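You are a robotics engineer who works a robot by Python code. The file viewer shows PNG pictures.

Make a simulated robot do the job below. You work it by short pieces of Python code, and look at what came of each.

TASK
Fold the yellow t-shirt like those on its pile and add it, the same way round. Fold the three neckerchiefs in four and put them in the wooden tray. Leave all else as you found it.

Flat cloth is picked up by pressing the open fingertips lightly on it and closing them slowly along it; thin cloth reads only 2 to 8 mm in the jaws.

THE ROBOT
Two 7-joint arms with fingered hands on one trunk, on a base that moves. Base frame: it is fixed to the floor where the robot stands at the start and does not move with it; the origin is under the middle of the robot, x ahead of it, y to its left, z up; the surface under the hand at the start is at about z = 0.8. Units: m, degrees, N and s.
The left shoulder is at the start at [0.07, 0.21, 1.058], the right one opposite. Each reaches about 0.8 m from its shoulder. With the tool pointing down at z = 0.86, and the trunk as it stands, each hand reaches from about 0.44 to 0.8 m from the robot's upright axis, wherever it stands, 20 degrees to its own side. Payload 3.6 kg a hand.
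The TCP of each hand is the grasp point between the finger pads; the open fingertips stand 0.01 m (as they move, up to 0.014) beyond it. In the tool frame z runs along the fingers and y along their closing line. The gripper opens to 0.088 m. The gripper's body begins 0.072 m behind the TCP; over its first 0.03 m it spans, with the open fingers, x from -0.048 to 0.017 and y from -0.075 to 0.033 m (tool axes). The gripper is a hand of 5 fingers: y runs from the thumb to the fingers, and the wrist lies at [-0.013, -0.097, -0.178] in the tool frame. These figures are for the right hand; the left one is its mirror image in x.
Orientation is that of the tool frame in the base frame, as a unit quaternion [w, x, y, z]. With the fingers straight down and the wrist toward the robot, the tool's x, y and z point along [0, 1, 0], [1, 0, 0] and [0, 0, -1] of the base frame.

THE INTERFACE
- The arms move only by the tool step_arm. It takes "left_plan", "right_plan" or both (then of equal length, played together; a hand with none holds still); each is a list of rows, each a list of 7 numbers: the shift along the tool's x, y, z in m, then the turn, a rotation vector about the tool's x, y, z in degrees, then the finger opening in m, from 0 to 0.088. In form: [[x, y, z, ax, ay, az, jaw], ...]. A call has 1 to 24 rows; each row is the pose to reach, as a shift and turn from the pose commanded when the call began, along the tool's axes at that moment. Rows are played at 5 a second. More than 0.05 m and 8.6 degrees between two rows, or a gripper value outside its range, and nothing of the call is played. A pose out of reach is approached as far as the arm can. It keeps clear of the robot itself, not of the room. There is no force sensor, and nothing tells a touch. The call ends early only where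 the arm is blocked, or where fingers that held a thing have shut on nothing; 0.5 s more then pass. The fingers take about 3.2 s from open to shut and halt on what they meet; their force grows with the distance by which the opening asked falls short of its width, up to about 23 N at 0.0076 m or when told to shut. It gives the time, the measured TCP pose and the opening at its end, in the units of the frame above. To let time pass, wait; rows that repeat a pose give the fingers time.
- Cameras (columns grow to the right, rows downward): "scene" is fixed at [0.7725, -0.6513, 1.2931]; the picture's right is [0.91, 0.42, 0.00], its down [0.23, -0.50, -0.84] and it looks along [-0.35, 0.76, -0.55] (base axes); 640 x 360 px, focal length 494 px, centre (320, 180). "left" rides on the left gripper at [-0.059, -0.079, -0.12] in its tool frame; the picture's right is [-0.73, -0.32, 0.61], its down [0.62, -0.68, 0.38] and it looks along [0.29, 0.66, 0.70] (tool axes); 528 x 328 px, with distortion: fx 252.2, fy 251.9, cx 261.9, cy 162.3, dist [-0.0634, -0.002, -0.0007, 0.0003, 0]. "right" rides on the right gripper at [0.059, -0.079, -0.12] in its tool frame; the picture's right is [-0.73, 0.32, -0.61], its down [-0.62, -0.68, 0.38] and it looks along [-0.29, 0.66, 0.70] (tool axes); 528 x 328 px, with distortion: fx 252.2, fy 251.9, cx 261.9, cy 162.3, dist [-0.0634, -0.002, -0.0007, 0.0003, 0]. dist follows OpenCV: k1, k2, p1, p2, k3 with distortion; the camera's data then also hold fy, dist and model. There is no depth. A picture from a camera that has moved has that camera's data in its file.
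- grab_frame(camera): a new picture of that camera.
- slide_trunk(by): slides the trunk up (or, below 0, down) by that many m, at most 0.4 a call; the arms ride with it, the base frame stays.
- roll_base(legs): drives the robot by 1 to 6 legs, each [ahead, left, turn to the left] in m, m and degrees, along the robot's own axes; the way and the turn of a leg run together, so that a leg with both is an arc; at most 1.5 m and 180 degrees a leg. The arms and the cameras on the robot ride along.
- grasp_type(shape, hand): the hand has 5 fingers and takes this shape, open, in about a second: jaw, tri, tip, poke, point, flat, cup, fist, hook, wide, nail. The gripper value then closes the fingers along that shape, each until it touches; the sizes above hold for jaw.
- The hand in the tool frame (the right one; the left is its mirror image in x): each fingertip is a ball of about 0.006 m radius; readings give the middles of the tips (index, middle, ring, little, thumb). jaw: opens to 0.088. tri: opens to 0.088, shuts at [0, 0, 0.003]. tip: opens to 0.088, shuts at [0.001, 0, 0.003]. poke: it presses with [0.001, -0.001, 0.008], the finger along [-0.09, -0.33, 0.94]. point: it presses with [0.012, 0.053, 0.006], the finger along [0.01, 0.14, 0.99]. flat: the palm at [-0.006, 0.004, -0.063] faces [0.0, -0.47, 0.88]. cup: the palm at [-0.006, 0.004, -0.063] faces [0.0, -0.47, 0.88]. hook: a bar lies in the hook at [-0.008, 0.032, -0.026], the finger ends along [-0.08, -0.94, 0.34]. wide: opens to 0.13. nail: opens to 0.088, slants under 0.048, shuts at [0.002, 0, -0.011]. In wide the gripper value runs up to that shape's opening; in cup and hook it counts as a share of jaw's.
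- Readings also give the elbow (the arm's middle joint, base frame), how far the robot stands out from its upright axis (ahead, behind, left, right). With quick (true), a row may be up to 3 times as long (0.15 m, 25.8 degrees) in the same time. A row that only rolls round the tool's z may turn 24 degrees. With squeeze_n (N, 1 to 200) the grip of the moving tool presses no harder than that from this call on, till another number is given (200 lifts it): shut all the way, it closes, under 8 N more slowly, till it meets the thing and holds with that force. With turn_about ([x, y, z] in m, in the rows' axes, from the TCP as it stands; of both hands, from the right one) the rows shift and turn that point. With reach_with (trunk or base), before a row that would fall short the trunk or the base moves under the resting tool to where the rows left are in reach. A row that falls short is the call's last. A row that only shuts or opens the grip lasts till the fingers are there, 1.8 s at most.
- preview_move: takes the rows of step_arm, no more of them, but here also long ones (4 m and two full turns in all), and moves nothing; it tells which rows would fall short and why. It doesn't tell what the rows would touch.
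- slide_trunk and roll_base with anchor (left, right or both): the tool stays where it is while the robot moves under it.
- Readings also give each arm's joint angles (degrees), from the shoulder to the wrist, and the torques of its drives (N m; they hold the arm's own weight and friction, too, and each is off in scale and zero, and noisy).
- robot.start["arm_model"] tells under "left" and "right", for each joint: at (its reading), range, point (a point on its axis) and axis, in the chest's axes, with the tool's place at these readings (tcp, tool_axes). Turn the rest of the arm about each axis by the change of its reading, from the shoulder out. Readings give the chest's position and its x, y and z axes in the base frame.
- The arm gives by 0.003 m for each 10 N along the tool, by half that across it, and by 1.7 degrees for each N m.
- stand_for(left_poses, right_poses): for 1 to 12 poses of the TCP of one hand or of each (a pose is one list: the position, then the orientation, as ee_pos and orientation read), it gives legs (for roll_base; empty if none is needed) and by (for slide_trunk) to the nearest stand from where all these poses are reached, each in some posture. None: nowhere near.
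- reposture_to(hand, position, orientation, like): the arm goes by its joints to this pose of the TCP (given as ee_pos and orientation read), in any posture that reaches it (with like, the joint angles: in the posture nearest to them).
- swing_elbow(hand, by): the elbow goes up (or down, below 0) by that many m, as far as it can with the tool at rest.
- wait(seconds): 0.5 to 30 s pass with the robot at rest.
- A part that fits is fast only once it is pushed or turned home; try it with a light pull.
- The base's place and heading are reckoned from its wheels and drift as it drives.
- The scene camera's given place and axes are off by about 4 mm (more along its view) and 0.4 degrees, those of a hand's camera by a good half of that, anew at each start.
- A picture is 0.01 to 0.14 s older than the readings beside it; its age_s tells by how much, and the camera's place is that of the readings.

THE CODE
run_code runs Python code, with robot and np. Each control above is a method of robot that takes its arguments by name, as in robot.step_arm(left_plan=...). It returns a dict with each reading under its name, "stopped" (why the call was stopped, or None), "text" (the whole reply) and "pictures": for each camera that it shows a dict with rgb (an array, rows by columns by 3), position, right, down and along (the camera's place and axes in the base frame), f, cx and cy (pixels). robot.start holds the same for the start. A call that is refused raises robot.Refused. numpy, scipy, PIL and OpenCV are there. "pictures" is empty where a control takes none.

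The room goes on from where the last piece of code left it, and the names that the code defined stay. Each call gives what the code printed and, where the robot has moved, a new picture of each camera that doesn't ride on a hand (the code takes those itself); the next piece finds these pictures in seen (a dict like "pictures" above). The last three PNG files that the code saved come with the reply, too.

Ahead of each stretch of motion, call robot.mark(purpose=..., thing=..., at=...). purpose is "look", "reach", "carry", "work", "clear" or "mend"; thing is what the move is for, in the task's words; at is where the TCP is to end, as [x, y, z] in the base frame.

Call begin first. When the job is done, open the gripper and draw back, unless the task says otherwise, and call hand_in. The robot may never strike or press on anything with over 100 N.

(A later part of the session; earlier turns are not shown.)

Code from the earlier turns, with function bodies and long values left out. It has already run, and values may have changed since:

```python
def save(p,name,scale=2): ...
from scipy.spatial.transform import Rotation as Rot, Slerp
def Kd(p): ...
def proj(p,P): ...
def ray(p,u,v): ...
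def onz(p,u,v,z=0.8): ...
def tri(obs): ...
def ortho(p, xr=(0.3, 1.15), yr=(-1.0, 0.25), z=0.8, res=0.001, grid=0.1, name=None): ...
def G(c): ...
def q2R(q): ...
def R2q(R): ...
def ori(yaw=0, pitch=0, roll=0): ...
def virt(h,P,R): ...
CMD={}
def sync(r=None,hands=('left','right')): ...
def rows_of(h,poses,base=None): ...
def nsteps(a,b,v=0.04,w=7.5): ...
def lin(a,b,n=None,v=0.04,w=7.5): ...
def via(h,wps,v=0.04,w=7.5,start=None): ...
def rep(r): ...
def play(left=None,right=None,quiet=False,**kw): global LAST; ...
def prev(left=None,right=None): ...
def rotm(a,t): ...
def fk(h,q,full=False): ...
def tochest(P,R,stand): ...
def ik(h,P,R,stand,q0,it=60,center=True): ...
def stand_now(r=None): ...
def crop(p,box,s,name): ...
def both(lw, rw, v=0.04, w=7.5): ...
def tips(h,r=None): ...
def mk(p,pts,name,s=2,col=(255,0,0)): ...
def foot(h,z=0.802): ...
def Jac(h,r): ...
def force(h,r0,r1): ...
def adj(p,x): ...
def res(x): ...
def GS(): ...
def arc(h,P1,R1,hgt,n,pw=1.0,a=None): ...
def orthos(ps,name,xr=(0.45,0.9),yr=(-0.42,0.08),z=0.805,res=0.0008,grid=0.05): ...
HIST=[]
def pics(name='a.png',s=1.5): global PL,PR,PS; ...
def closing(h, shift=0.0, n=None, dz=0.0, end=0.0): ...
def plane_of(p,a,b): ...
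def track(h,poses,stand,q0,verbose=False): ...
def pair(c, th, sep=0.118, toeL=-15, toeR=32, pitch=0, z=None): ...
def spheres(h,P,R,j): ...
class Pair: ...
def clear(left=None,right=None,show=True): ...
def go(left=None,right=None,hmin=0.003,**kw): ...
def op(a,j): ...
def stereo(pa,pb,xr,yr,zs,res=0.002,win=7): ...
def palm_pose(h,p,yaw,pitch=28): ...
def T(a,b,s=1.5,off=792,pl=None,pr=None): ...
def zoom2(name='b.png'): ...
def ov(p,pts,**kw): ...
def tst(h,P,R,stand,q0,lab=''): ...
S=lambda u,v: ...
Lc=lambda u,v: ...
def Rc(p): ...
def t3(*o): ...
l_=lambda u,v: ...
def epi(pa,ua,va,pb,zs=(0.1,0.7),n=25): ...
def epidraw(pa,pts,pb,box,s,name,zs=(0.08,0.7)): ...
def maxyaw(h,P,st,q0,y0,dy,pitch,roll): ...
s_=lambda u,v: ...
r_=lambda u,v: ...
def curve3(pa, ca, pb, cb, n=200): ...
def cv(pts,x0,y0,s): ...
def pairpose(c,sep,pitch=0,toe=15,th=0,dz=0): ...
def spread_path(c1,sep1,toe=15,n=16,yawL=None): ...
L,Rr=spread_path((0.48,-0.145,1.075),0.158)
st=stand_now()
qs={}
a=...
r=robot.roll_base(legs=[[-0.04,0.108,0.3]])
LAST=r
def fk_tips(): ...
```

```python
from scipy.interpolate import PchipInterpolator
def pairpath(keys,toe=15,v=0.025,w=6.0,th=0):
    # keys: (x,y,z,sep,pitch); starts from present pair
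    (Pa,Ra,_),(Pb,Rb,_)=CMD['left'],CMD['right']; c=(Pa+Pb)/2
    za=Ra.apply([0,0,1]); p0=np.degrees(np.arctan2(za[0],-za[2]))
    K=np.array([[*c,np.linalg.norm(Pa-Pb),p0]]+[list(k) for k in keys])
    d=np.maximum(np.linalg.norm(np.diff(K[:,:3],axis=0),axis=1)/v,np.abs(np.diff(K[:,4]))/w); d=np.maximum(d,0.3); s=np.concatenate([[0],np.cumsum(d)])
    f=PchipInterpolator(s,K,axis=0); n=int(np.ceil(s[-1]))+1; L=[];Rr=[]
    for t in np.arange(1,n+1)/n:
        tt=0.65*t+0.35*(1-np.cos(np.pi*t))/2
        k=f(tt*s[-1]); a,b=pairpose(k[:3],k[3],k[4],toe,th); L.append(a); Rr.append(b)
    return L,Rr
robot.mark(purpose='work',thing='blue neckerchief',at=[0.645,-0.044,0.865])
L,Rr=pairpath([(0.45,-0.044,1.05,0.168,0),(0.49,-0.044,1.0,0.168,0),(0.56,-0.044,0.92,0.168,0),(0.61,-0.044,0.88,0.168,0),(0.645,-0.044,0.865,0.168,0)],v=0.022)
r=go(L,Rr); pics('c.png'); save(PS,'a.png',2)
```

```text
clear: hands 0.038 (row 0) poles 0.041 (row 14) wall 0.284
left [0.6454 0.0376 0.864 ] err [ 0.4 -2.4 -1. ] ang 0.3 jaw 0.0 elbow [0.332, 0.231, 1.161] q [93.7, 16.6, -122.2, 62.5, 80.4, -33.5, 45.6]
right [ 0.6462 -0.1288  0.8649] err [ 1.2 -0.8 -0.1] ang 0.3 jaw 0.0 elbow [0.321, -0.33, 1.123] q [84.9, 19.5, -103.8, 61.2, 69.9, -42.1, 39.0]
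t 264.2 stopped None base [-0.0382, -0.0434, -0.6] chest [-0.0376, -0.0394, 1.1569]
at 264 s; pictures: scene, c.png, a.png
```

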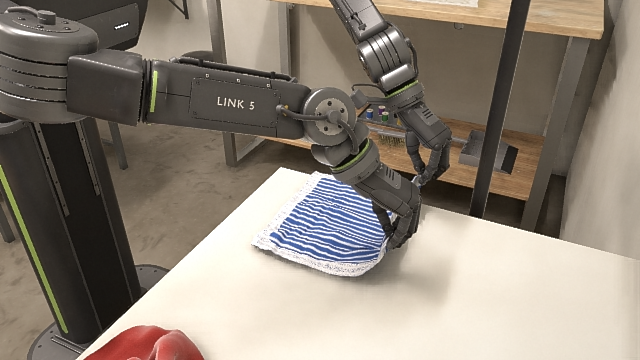

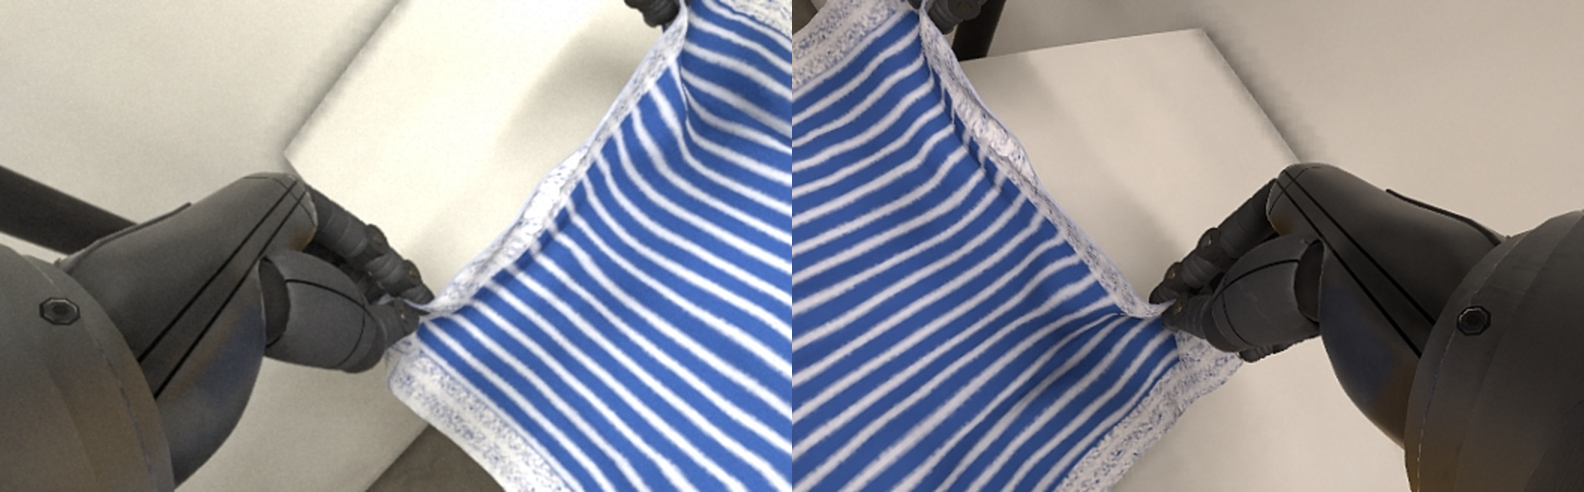

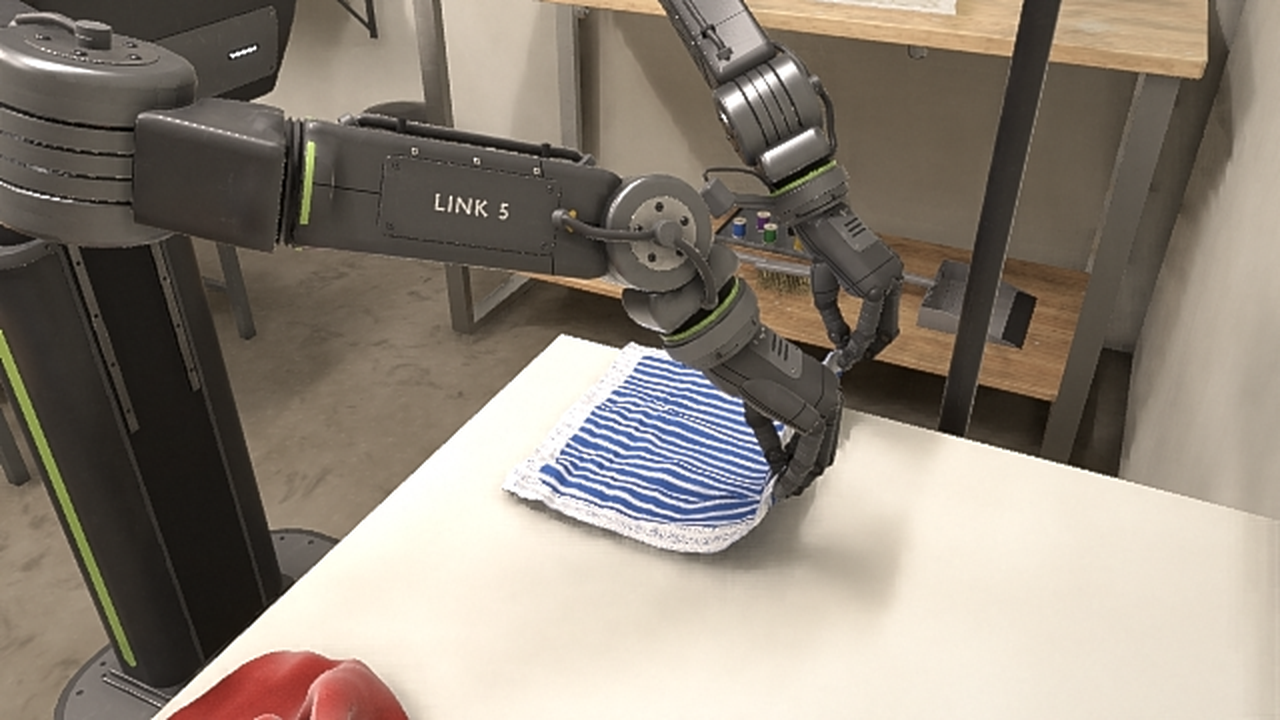

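```python
ortho(PS,(0.36,0.70),(-0.24,0.14),0.803,0.0005,0.05,'a.png')
print(onz(PS,503/2,488/2,0.804),onz(PS,630/2,343/2,0.802),onz(PS,565/2,413/2,0.803))
```

```text
[ 0.4399713  -0.16617603  0.804     ] [0.43544898 0.06990667 0.802     ] [ 0.43500489 -0.05817137  0.803     ]
at 264 s; pictures: a.png
```

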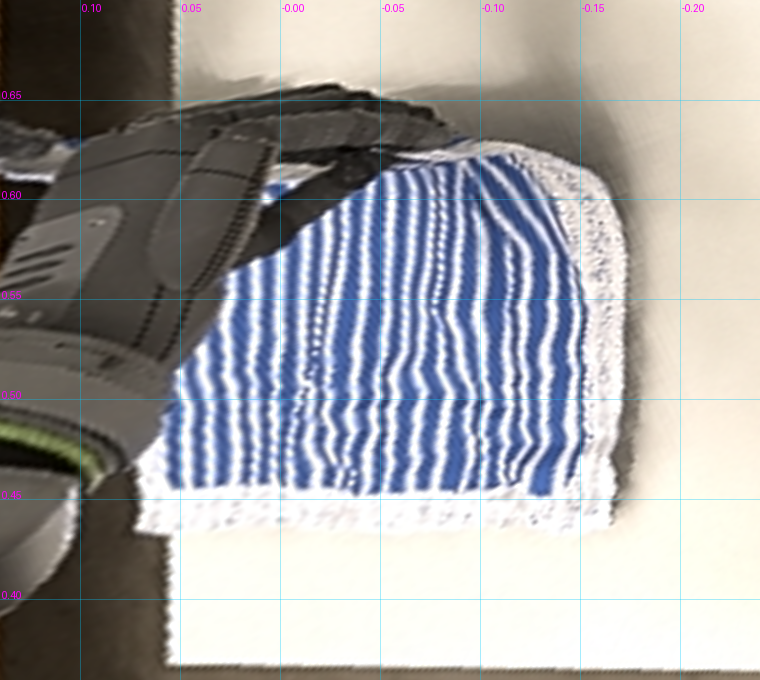

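```python
robot.mark(purpose='work',thing='blue neckerchief',at=[0.448,-0.044,0.816])
L,Rr=pairpath([(0.605,-0.044,0.895,0.168,8),(0.555,-0.044,0.903,0.168,17),(0.50,-0.044,0.88,0.168,27),(0.468,-0.044,0.845,0.168,33)],v=0.02)
r=go(L,Rr); pics('c.png'); save(PS,'a.png',2)
```

```text
clear: hands 0.042 (row 6) poles 0.051 (row 0) wall 0.295
left [0.4677 0.038  0.8452] err [-0.3 -2.   0.2] ang 0.3 jaw 0.0 elbow [0.28, 0.334, 1.084] q [76.6, 37.5, -119.2, 119.9, -14.2, -75.3, 103.3]
right [ 0.468  -0.1277  0.8445] err [ 0.   0.3 -0.5] ang 0.4 jaw 0.0 elbow [0.255, -0.4321, 1.062] q [70.0, 40.6, -111.3, 119.5, -16.2, -71.4, 97.0]
t 267.2 stopped None base [-0.0382, -0.0434, -0.6] chest [-0.0392, -0.0394, 1.1578]
at 267 s; pictures: scene, c.png, a.png
```

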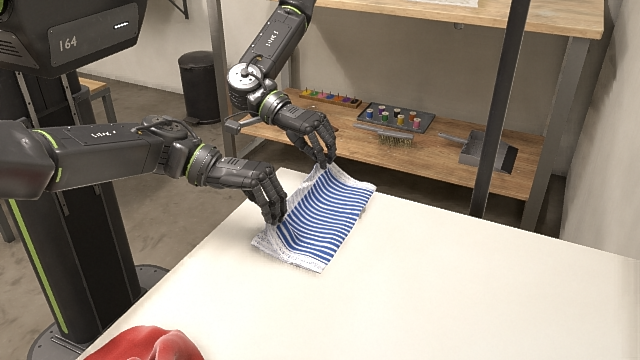

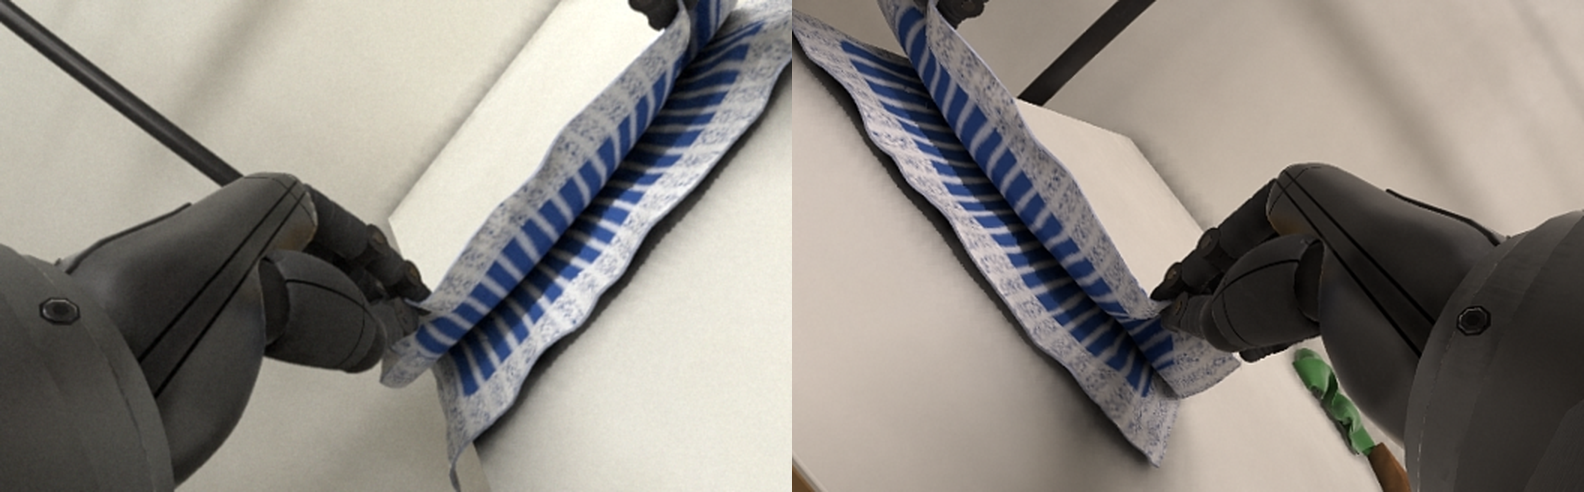

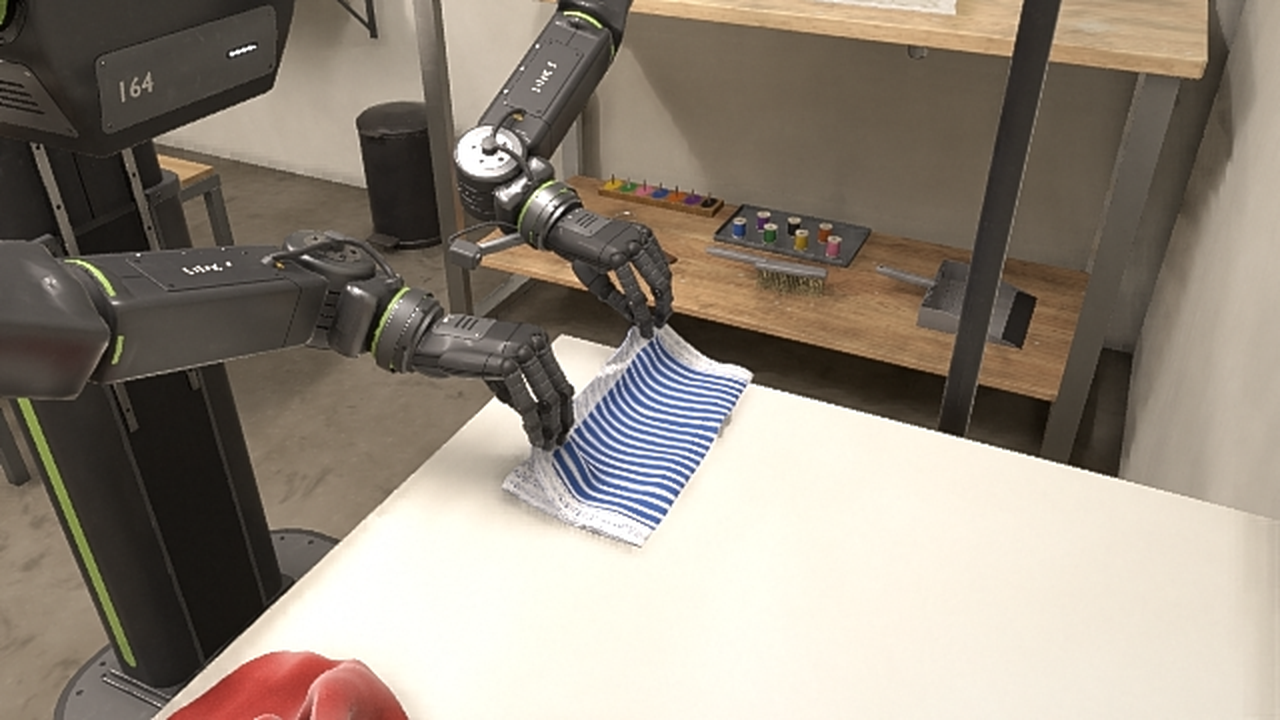

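```python
print('C',onz(PR,(1158-792)/1.5,466/1.5,0.805), t3((PS,503/2,488/2),(PR,(1158-792)/1.5,466/1.5)))
print('D',T((452,480),(792,12)))
print('fieldD',T((468,395),(843,42)),'fieldC',T((757,24),(1148,395)))
print('top mid',T((562,128),(1085,205)))
print('B side',t3((PS,530/2,462/2),(PR,(1180-792)/1.5,400/1.5)))
ortho(PS,(0.36,0.70),(-0.24,0.14),0.805,0.0005,0.05,'a.png')
```

```text
C [ 0.45205094 -0.17105902  0.805     ] (array([ 0.4444, -0.1688,  0.8089]), 0.0023)
D (array([0.4695, 0.0854, 0.7856]), 0.0079)
fieldD (array([0.4713, 0.0508, 0.8022]), 0.0031) fieldC (array([ 0.475 , -0.1525,  0.8053]), 0.0035)
top mid (array([ 0.4922, -0.0674,  0.8368]), 0.0008)
B side (array([ 0.459 , -0.1554,  0.8281]), 0.0001)
at 267 s; pictures: a.png
```

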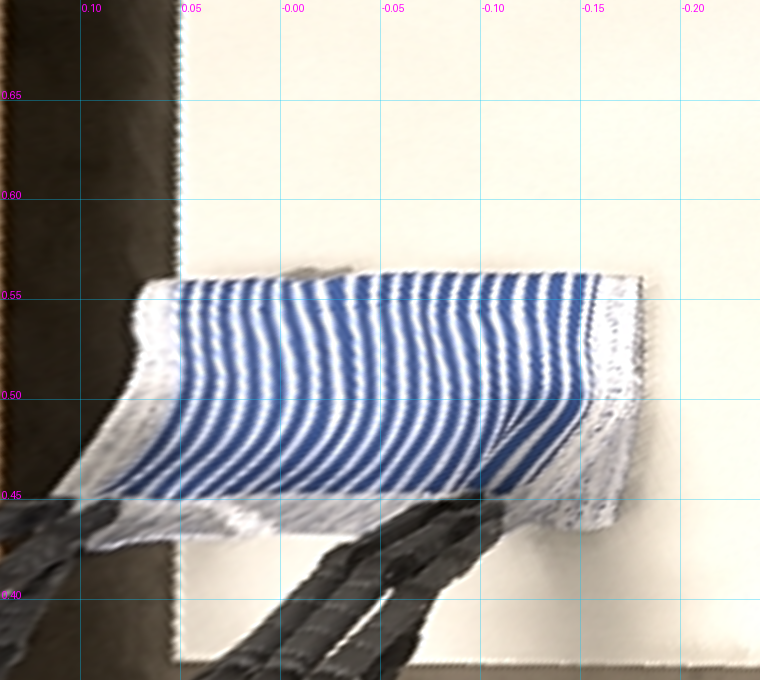

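```python
def release_press(h,F1,R1,j1=0.032,n=7,a=None):
    P0,R0_,j0=a or CMD[h]; off=lambda j:np.array([0,j/2+0.006,0.0035])
    F0=P0+R0_.apply(off(j0)); rv=(R0_.inv()*R1).as_rotvec(); out=[]
    F1=np.array([F0[k] if F1[k] is None else F1[k] for k in range(3)])
    for t in np.arange(1,n+1)/n:
        R=R0_*Rot.from_rotvec(rv*min(1,t*1.15)); j=j0+(j1-j0)*t; F=F0+(F1-F0)*t
        out.append((F-R.apply(off(j)),R,j))
    return out
L,Rr=pairpath([(0.459,-0.044,0.828,0.168,33),(0.456,-0.044,0.8165,0.168,33)],v=0.012)
L+=release_press('left',(0.456,None,0.8092),ori(-15,0,0),a=L[-1]); Rr+=release_press('right',(0.456,None,0.8092),ori(15,0,0),a=Rr[-1])
print([round((p+R.apply([0,-j/2-0.006,0.003]))[2],4) for p,R,j in Rr])
r=go(L,Rr); pics('c.png'); save(PS,'a.png',2)
```

```text
[np.float64(0.8337), np.float64(0.8257), np.float64(0.8174), np.float64(0.8108), np.float64(0.8087), np.float64(0.8073), np.float64(0.8068), np.float64(0.8072), np.float64(0.8084), np.float64(0.8105), np.float64(0.8097)]
clear: hands 0.042 (row 0) poles 0.229 (row 9) wall 0.481
left [0.4351 0.0433 0.8129] err [ 0.4 -0.8  0.2] ang 0.2 jaw 0.0318 elbow [0.277, 0.345, 1.1] q [79.0, 40.2, -109.8, 116.4, 29.9, -60.6, 83.9]
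right [ 0.4365 -0.1332  0.812 ] err [ 1.8 -1.1 -0.7] ang 0.3 jaw 0.0322 elbow [0.268, -0.431, 1.101] q [79.3, 40.5, -110.2, 115.8, 29.9, -58.7, 82.7]
t 270.6 stopped None base [-0.0382, -0.0434, -0.6] chest [-0.039, -0.0394, 1.1574]
at 271 s; pictures: scene, c.png, a.png
```

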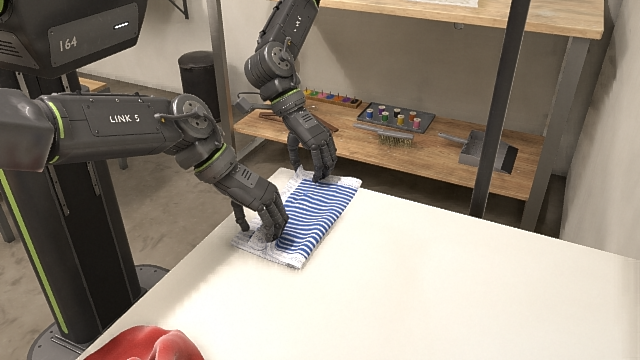

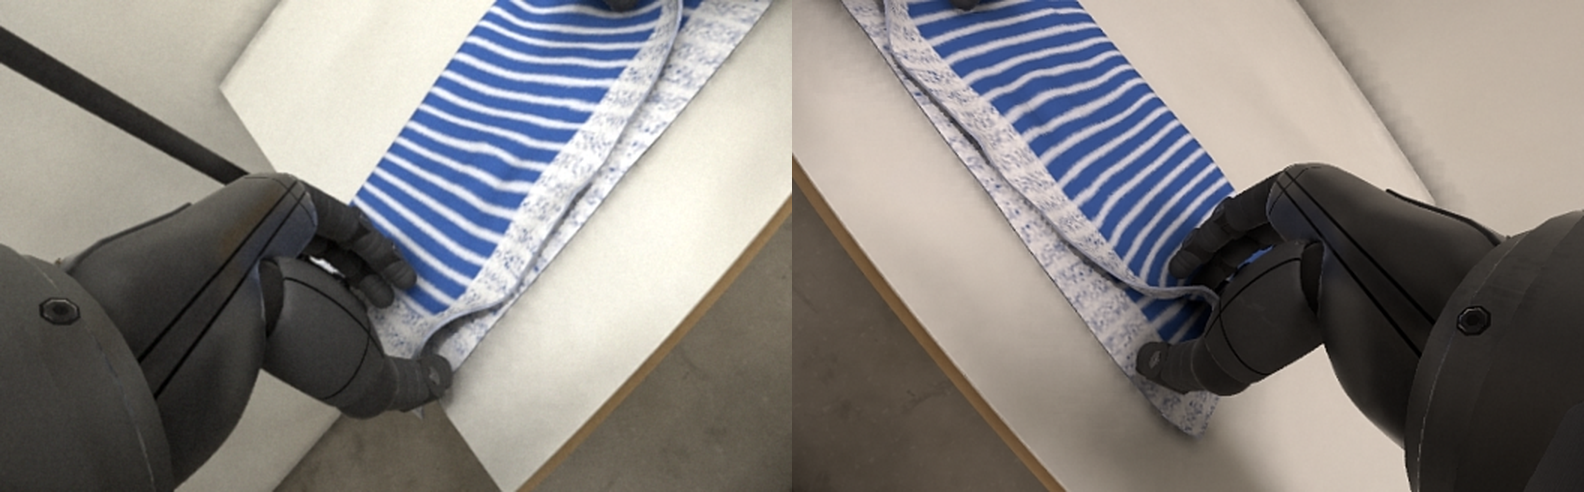

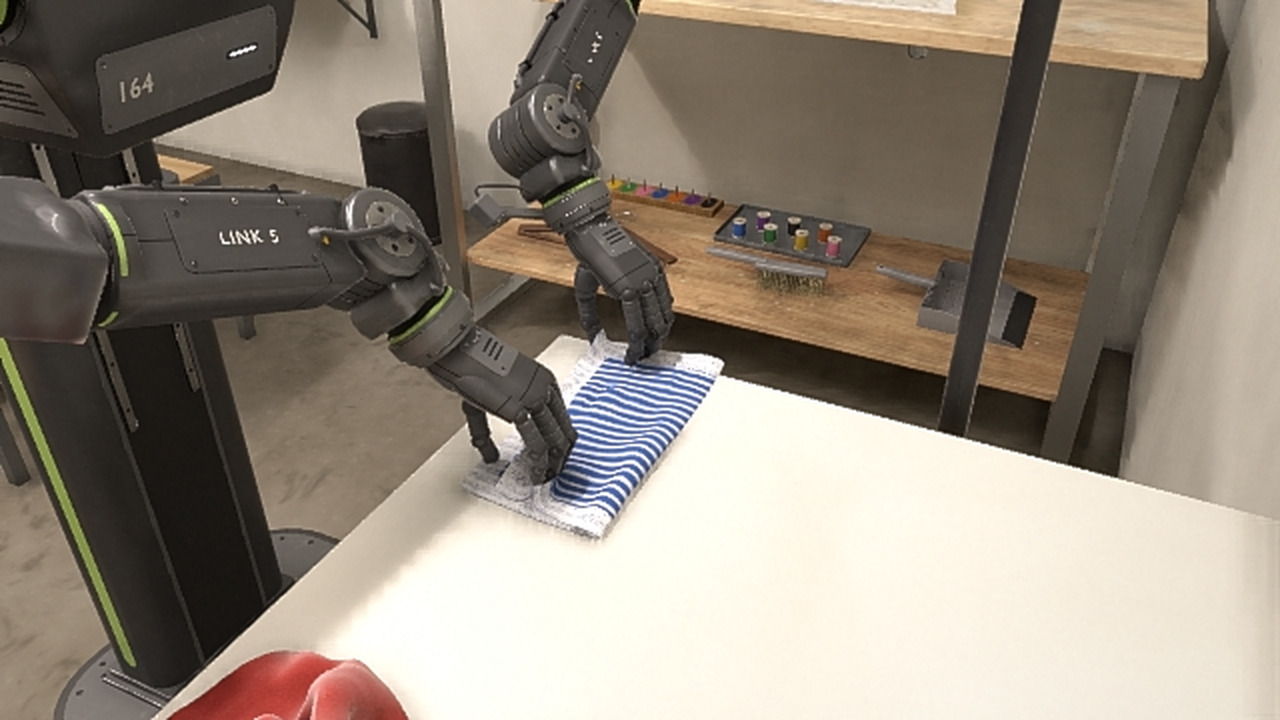

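```python
orthos([PS,PL,PR],'a.png',(0.36,0.60),(-0.22,0.12),0.804,0.0007,0.05)
crop(PS,(220,200,320,280),9,'b.png'); print(tips('left').round(4),tips('right').round(4))
```

```text
[[0.4541 0.0332 0.8094]
 [0.4585 0.0461 0.8099]
 [0.4622 0.0592 0.8137]
 [0.4671 0.0717 0.8224]
 [0.4129 0.0489 0.8111]] [[ 0.4562 -0.1228  0.8095]
 [ 0.4609 -0.1358  0.808 ]
 [ 0.4653 -0.1505  0.812 ]
 [ 0.4685 -0.1618  0.8224]
 [ 0.4142 -0.139   0.8086]]
at 271 s; pictures: a.png, b.png
```

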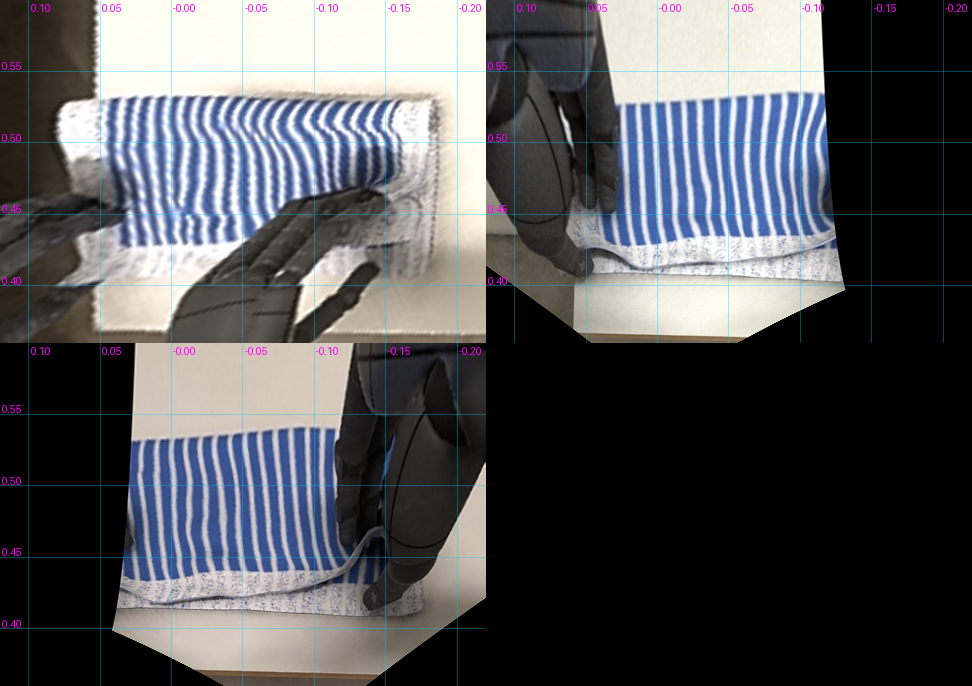

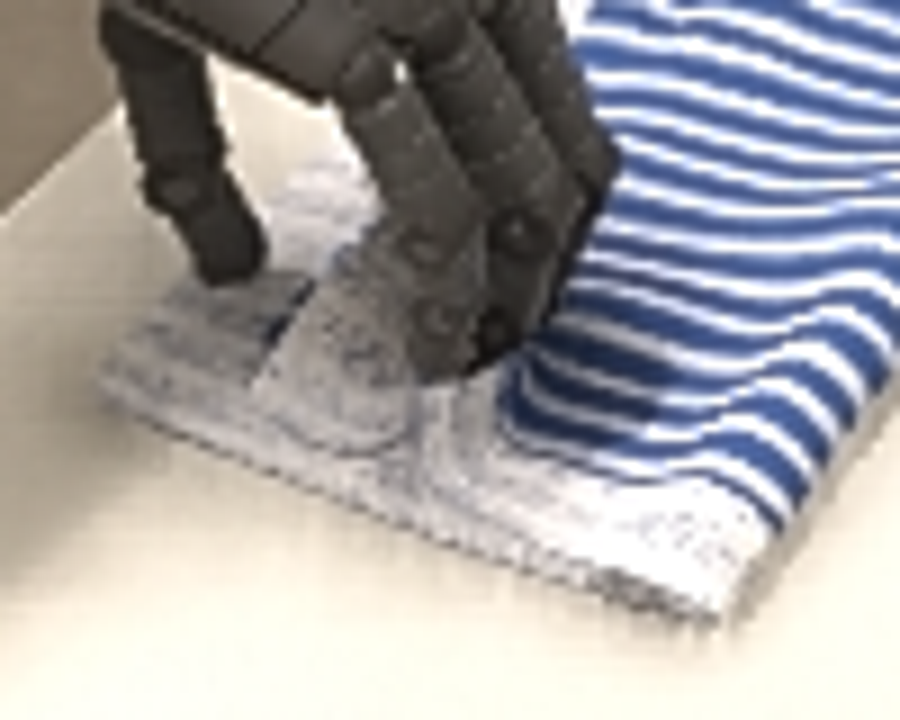

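```python
crop(PR,(200,130,330,300),5.5,'a.png'); crop(PL,(220,150,350,290),6,'b.png')
```

```text
at 271 s; pictures: a.png, b.png
```

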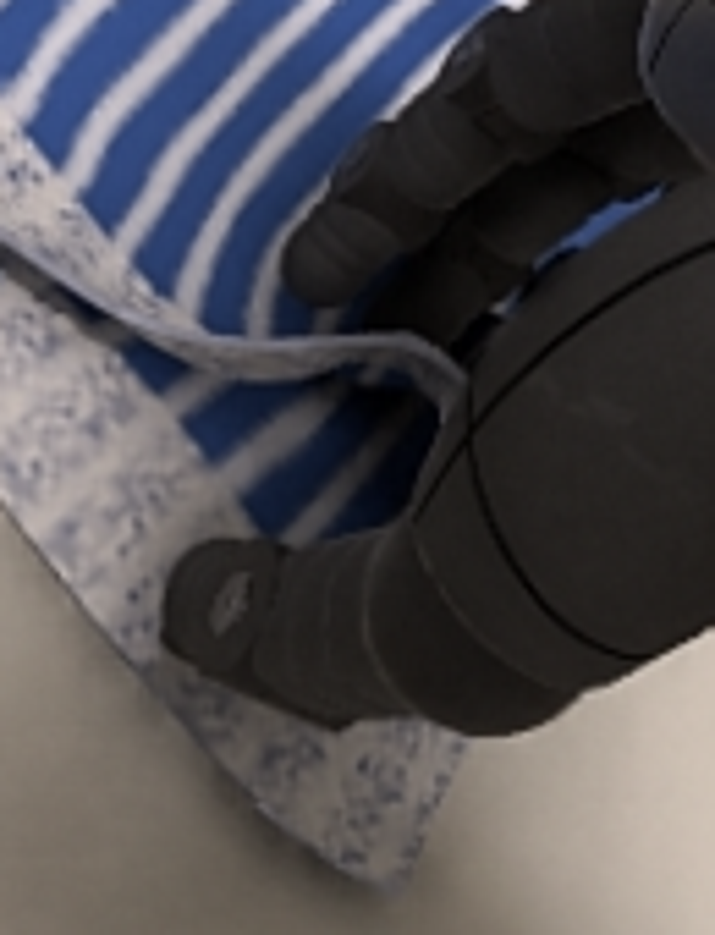

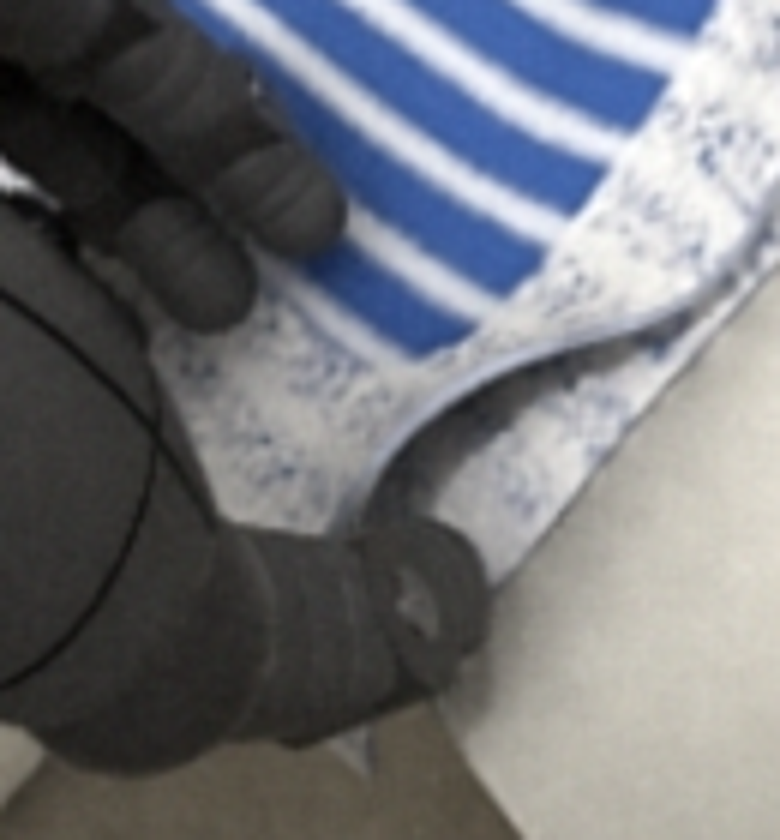

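```python
robot.mark(purpose='work',thing='blue neckerchief',at=[0.40,-0.134,0.85])
pl,pr=CMD['left'][0],CMD['right'][0]
L,Rr=both([(pl+[0,0,0.007],ori(-15,-8),0.04,0.004),(pl+[-0.034,0,0.006],ori(-15,-8),0.04,0.009),(pl+[-0.036,0.01,0.05],ori(-22,-3),0.045,0.02)],
          [(pr+[0,0,0.006],ori(15,-8),0.04),(pr+[-0.038,0,0.005],ori(15,-8),0.04),(pr+[-0.036,-0.005,0.05],ori(22,-3),0.045)])
r=go(L,Rr); pics('c.png'); orthos([PS,PL,PR],'a.png',(0.36,0.60),(-0.22,0.12),0.804,0.0007,0.05); crop(PS,(220,150,380,280),6,'b.png')
```

```text
clear: hands 0.040 (row 1) poles 0.224 (row 1) wall 0.475
left [0.399  0.0536 0.8626] err [ 0.3 -0.5 -0.1] ang 0.3 jaw 0.0441 elbow [0.262, 0.372, 1.134] q [86.3, 46.6, -109.3, 126.9, 40.3, -61.0, 74.7]
right [ 0.4001 -0.1382  0.862 ] err [ 1.4 -1.1 -0.7] ang 0.2 jaw 0.0437 elbow [0.256, -0.454, 1.135] q [86.8, 45.8, -109.9, 126.2, 40.0, -60.2, 74.5]
t 273.2 stopped None base [-0.0382, -0.0434, -0.6] chest [-0.0392, -0.0392, 1.158]
at 273 s; pictures: scene, c.png, a.png, b.png
```

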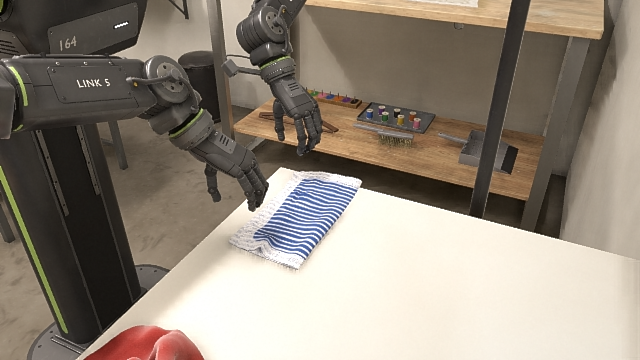

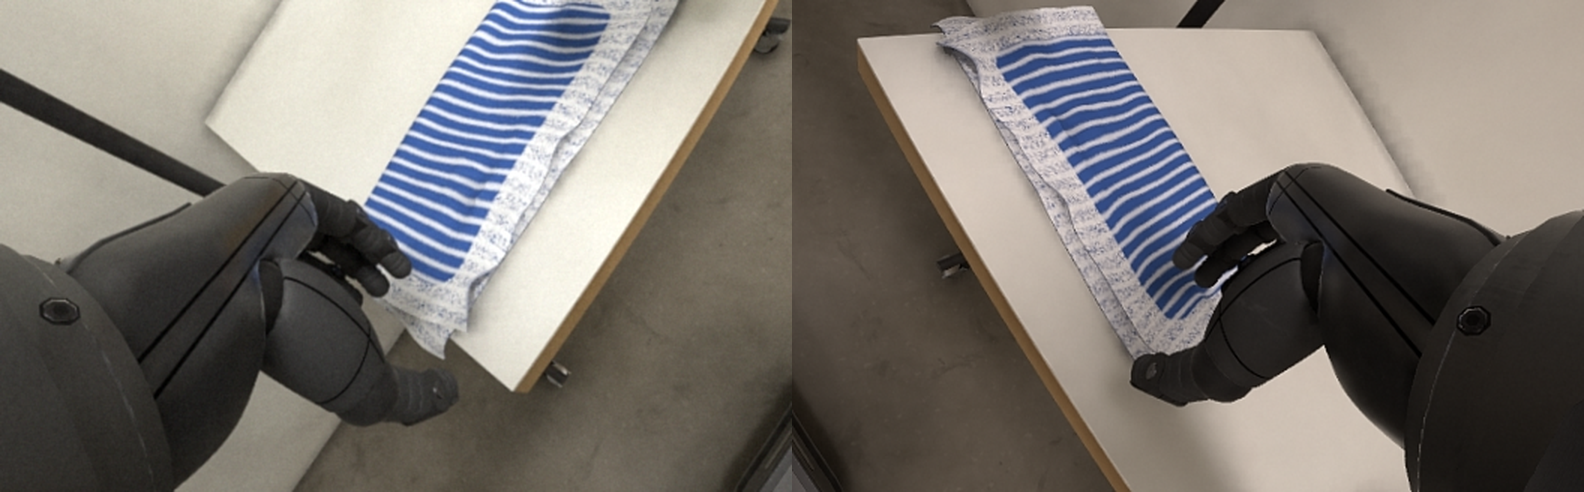

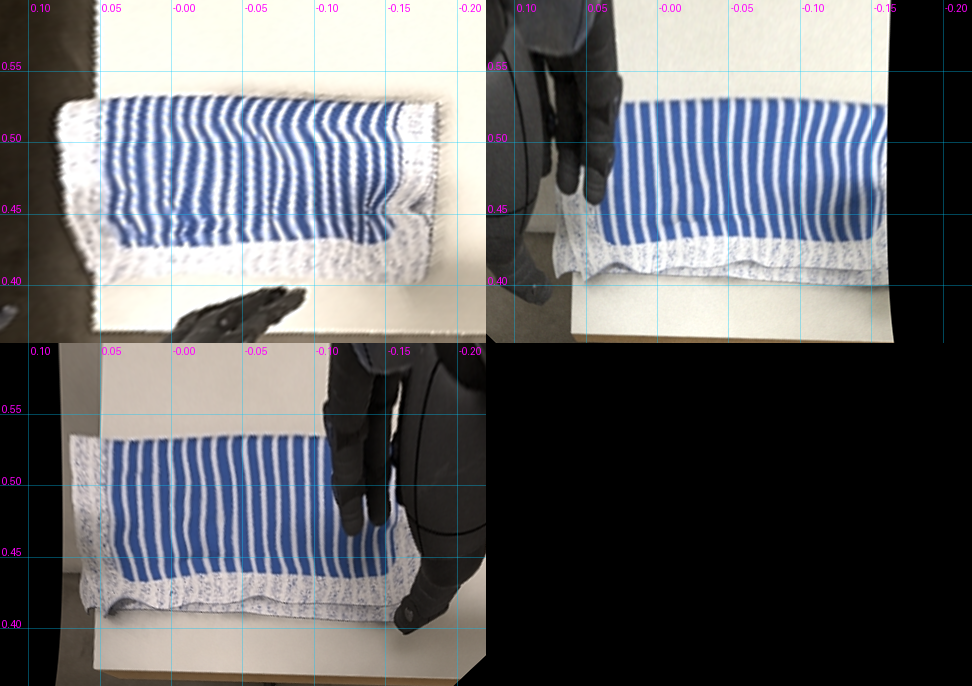

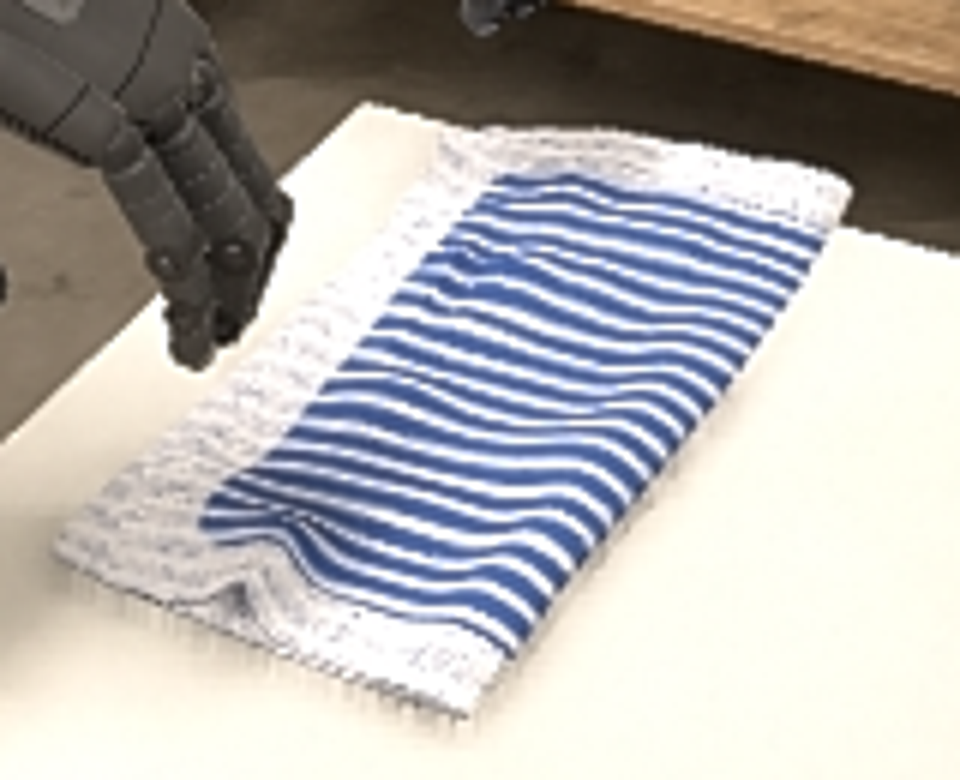

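```python
def by_thumb(Tp,R,j): return (np.array(Tp,float)-R.apply([0,-(j/2+0.0065),0.003]),R,j)
def by_fingers(F,R,j): return (np.array(F,float)-R.apply([0,(j/2+0.006),0.0035]),R,j)
Re=ori(-90,48)
pre=by_thumb((0.464,0.098,0.785),Re,0.042); print(pre[0])
robot.mark(purpose='reach',thing='blue neckerchief, short end',at=[0.464,0.06,0.81])
L,Rr=both([((0.44,0.095,0.86),ori(-65,25),0.042),(pre[0],Re,0.042)],
          [((0.44,-0.25,0.90),ori(60,0),0.045),((0.47,-0.31,0.91),ori(85,0),0.045)],w=8)
st=stand_now()
for h,pl in (('left',L),('right',Rr)):
    o=track(h,pl,st,LAST[h+'_joint angles']); print(h,o[-1][0].round(),min(x[3] for x in o),max(x[1] for x in o))
r=go(L,Rr); pics('c.png'); crop(PS,(220,100,400,280),5,'b.png')
```

```text
[0.464      0.08182834 0.80744387]
left [  33.   31.  -36.   58.  130.  -78. -102.] 2.5007035133259023 4.961025918005253e-05
right [ 75.  60. -81.  85. 117. -69. -69.] 12.370763666870516 8.616404275436028e-06
clear: hands 0.135 (row 0) poles 0.205 (row 11) wall 0.438
left [0.4636 0.0806 0.8069] err [-0.4 -1.2 -0.5] ang 0.3 jaw 0.042 elbow [0.271, 0.335, 1.058] q [70.8, 37.6, -121.7, 59.7, 22.5, 70.1, 43.3]
right [ 0.4711 -0.3115  0.9091] err [ 1.1 -1.5 -0.9] ang 0.4 jaw 0.0437 elbow [0.202, -0.503, 1.157] q [92.5, 59.5, -106.3, 85.5, 129.5, -60.7, -74.4]
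t 276.2 stopped None base [-0.0382, -0.0434, -0.6] chest [-0.0387, -0.0399, 1.1574]
at 276 s; pictures: scene, c.png, b.png
```

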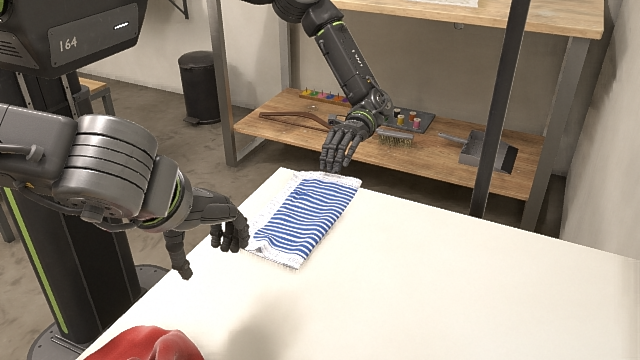

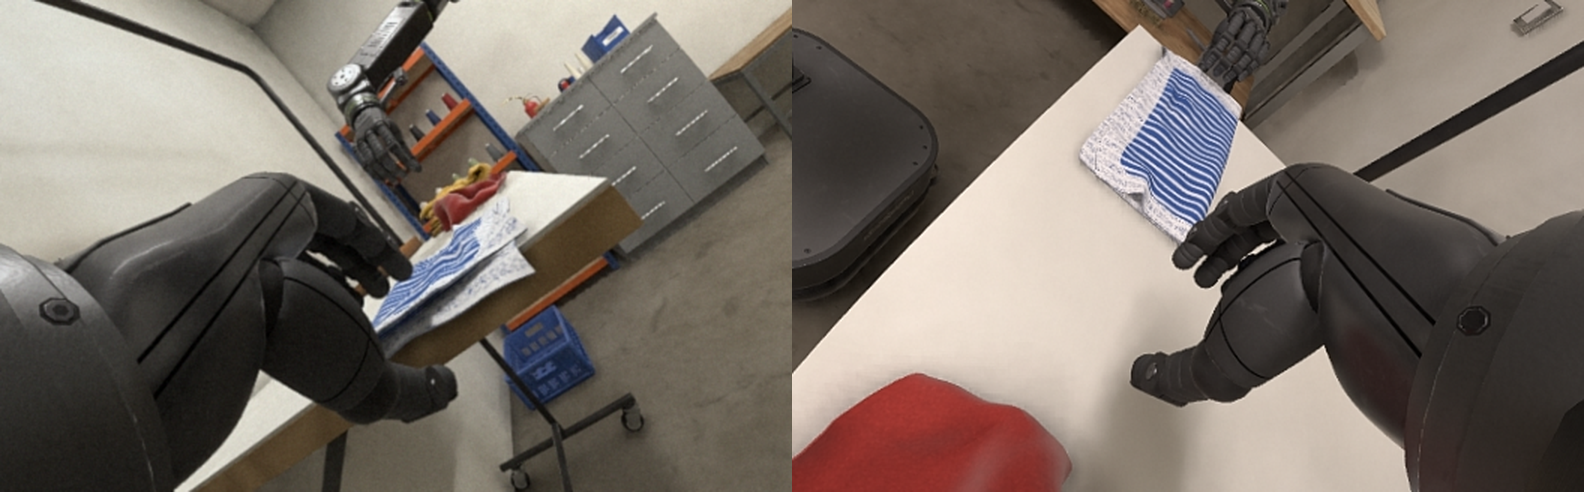

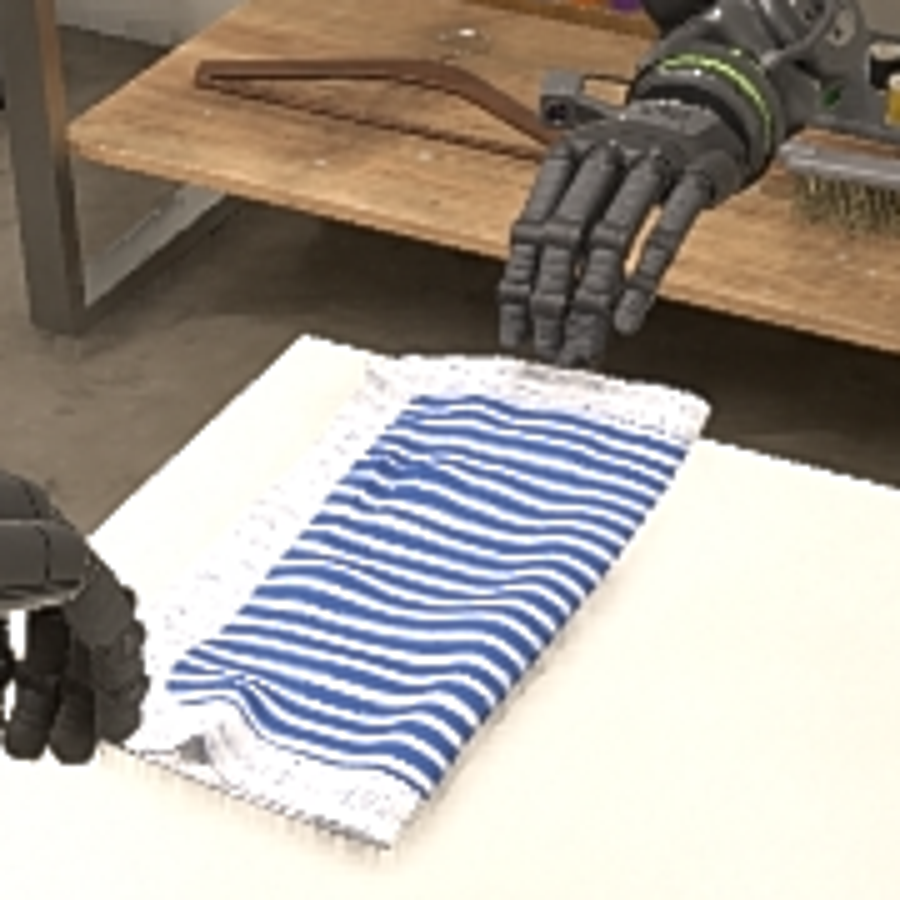

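```python
crop(PL,(230,120,430,280),5,'a.png'); crop(PR,(200,10,320,110),8,'b.png')
# previous left view (from above) for stereo
PL0=HIST[-2][0]; crop(PL0,(230,140,360,270),7,'c.png')
```

```text
at 276 s; pictures: a.png, b.png, c.png
```

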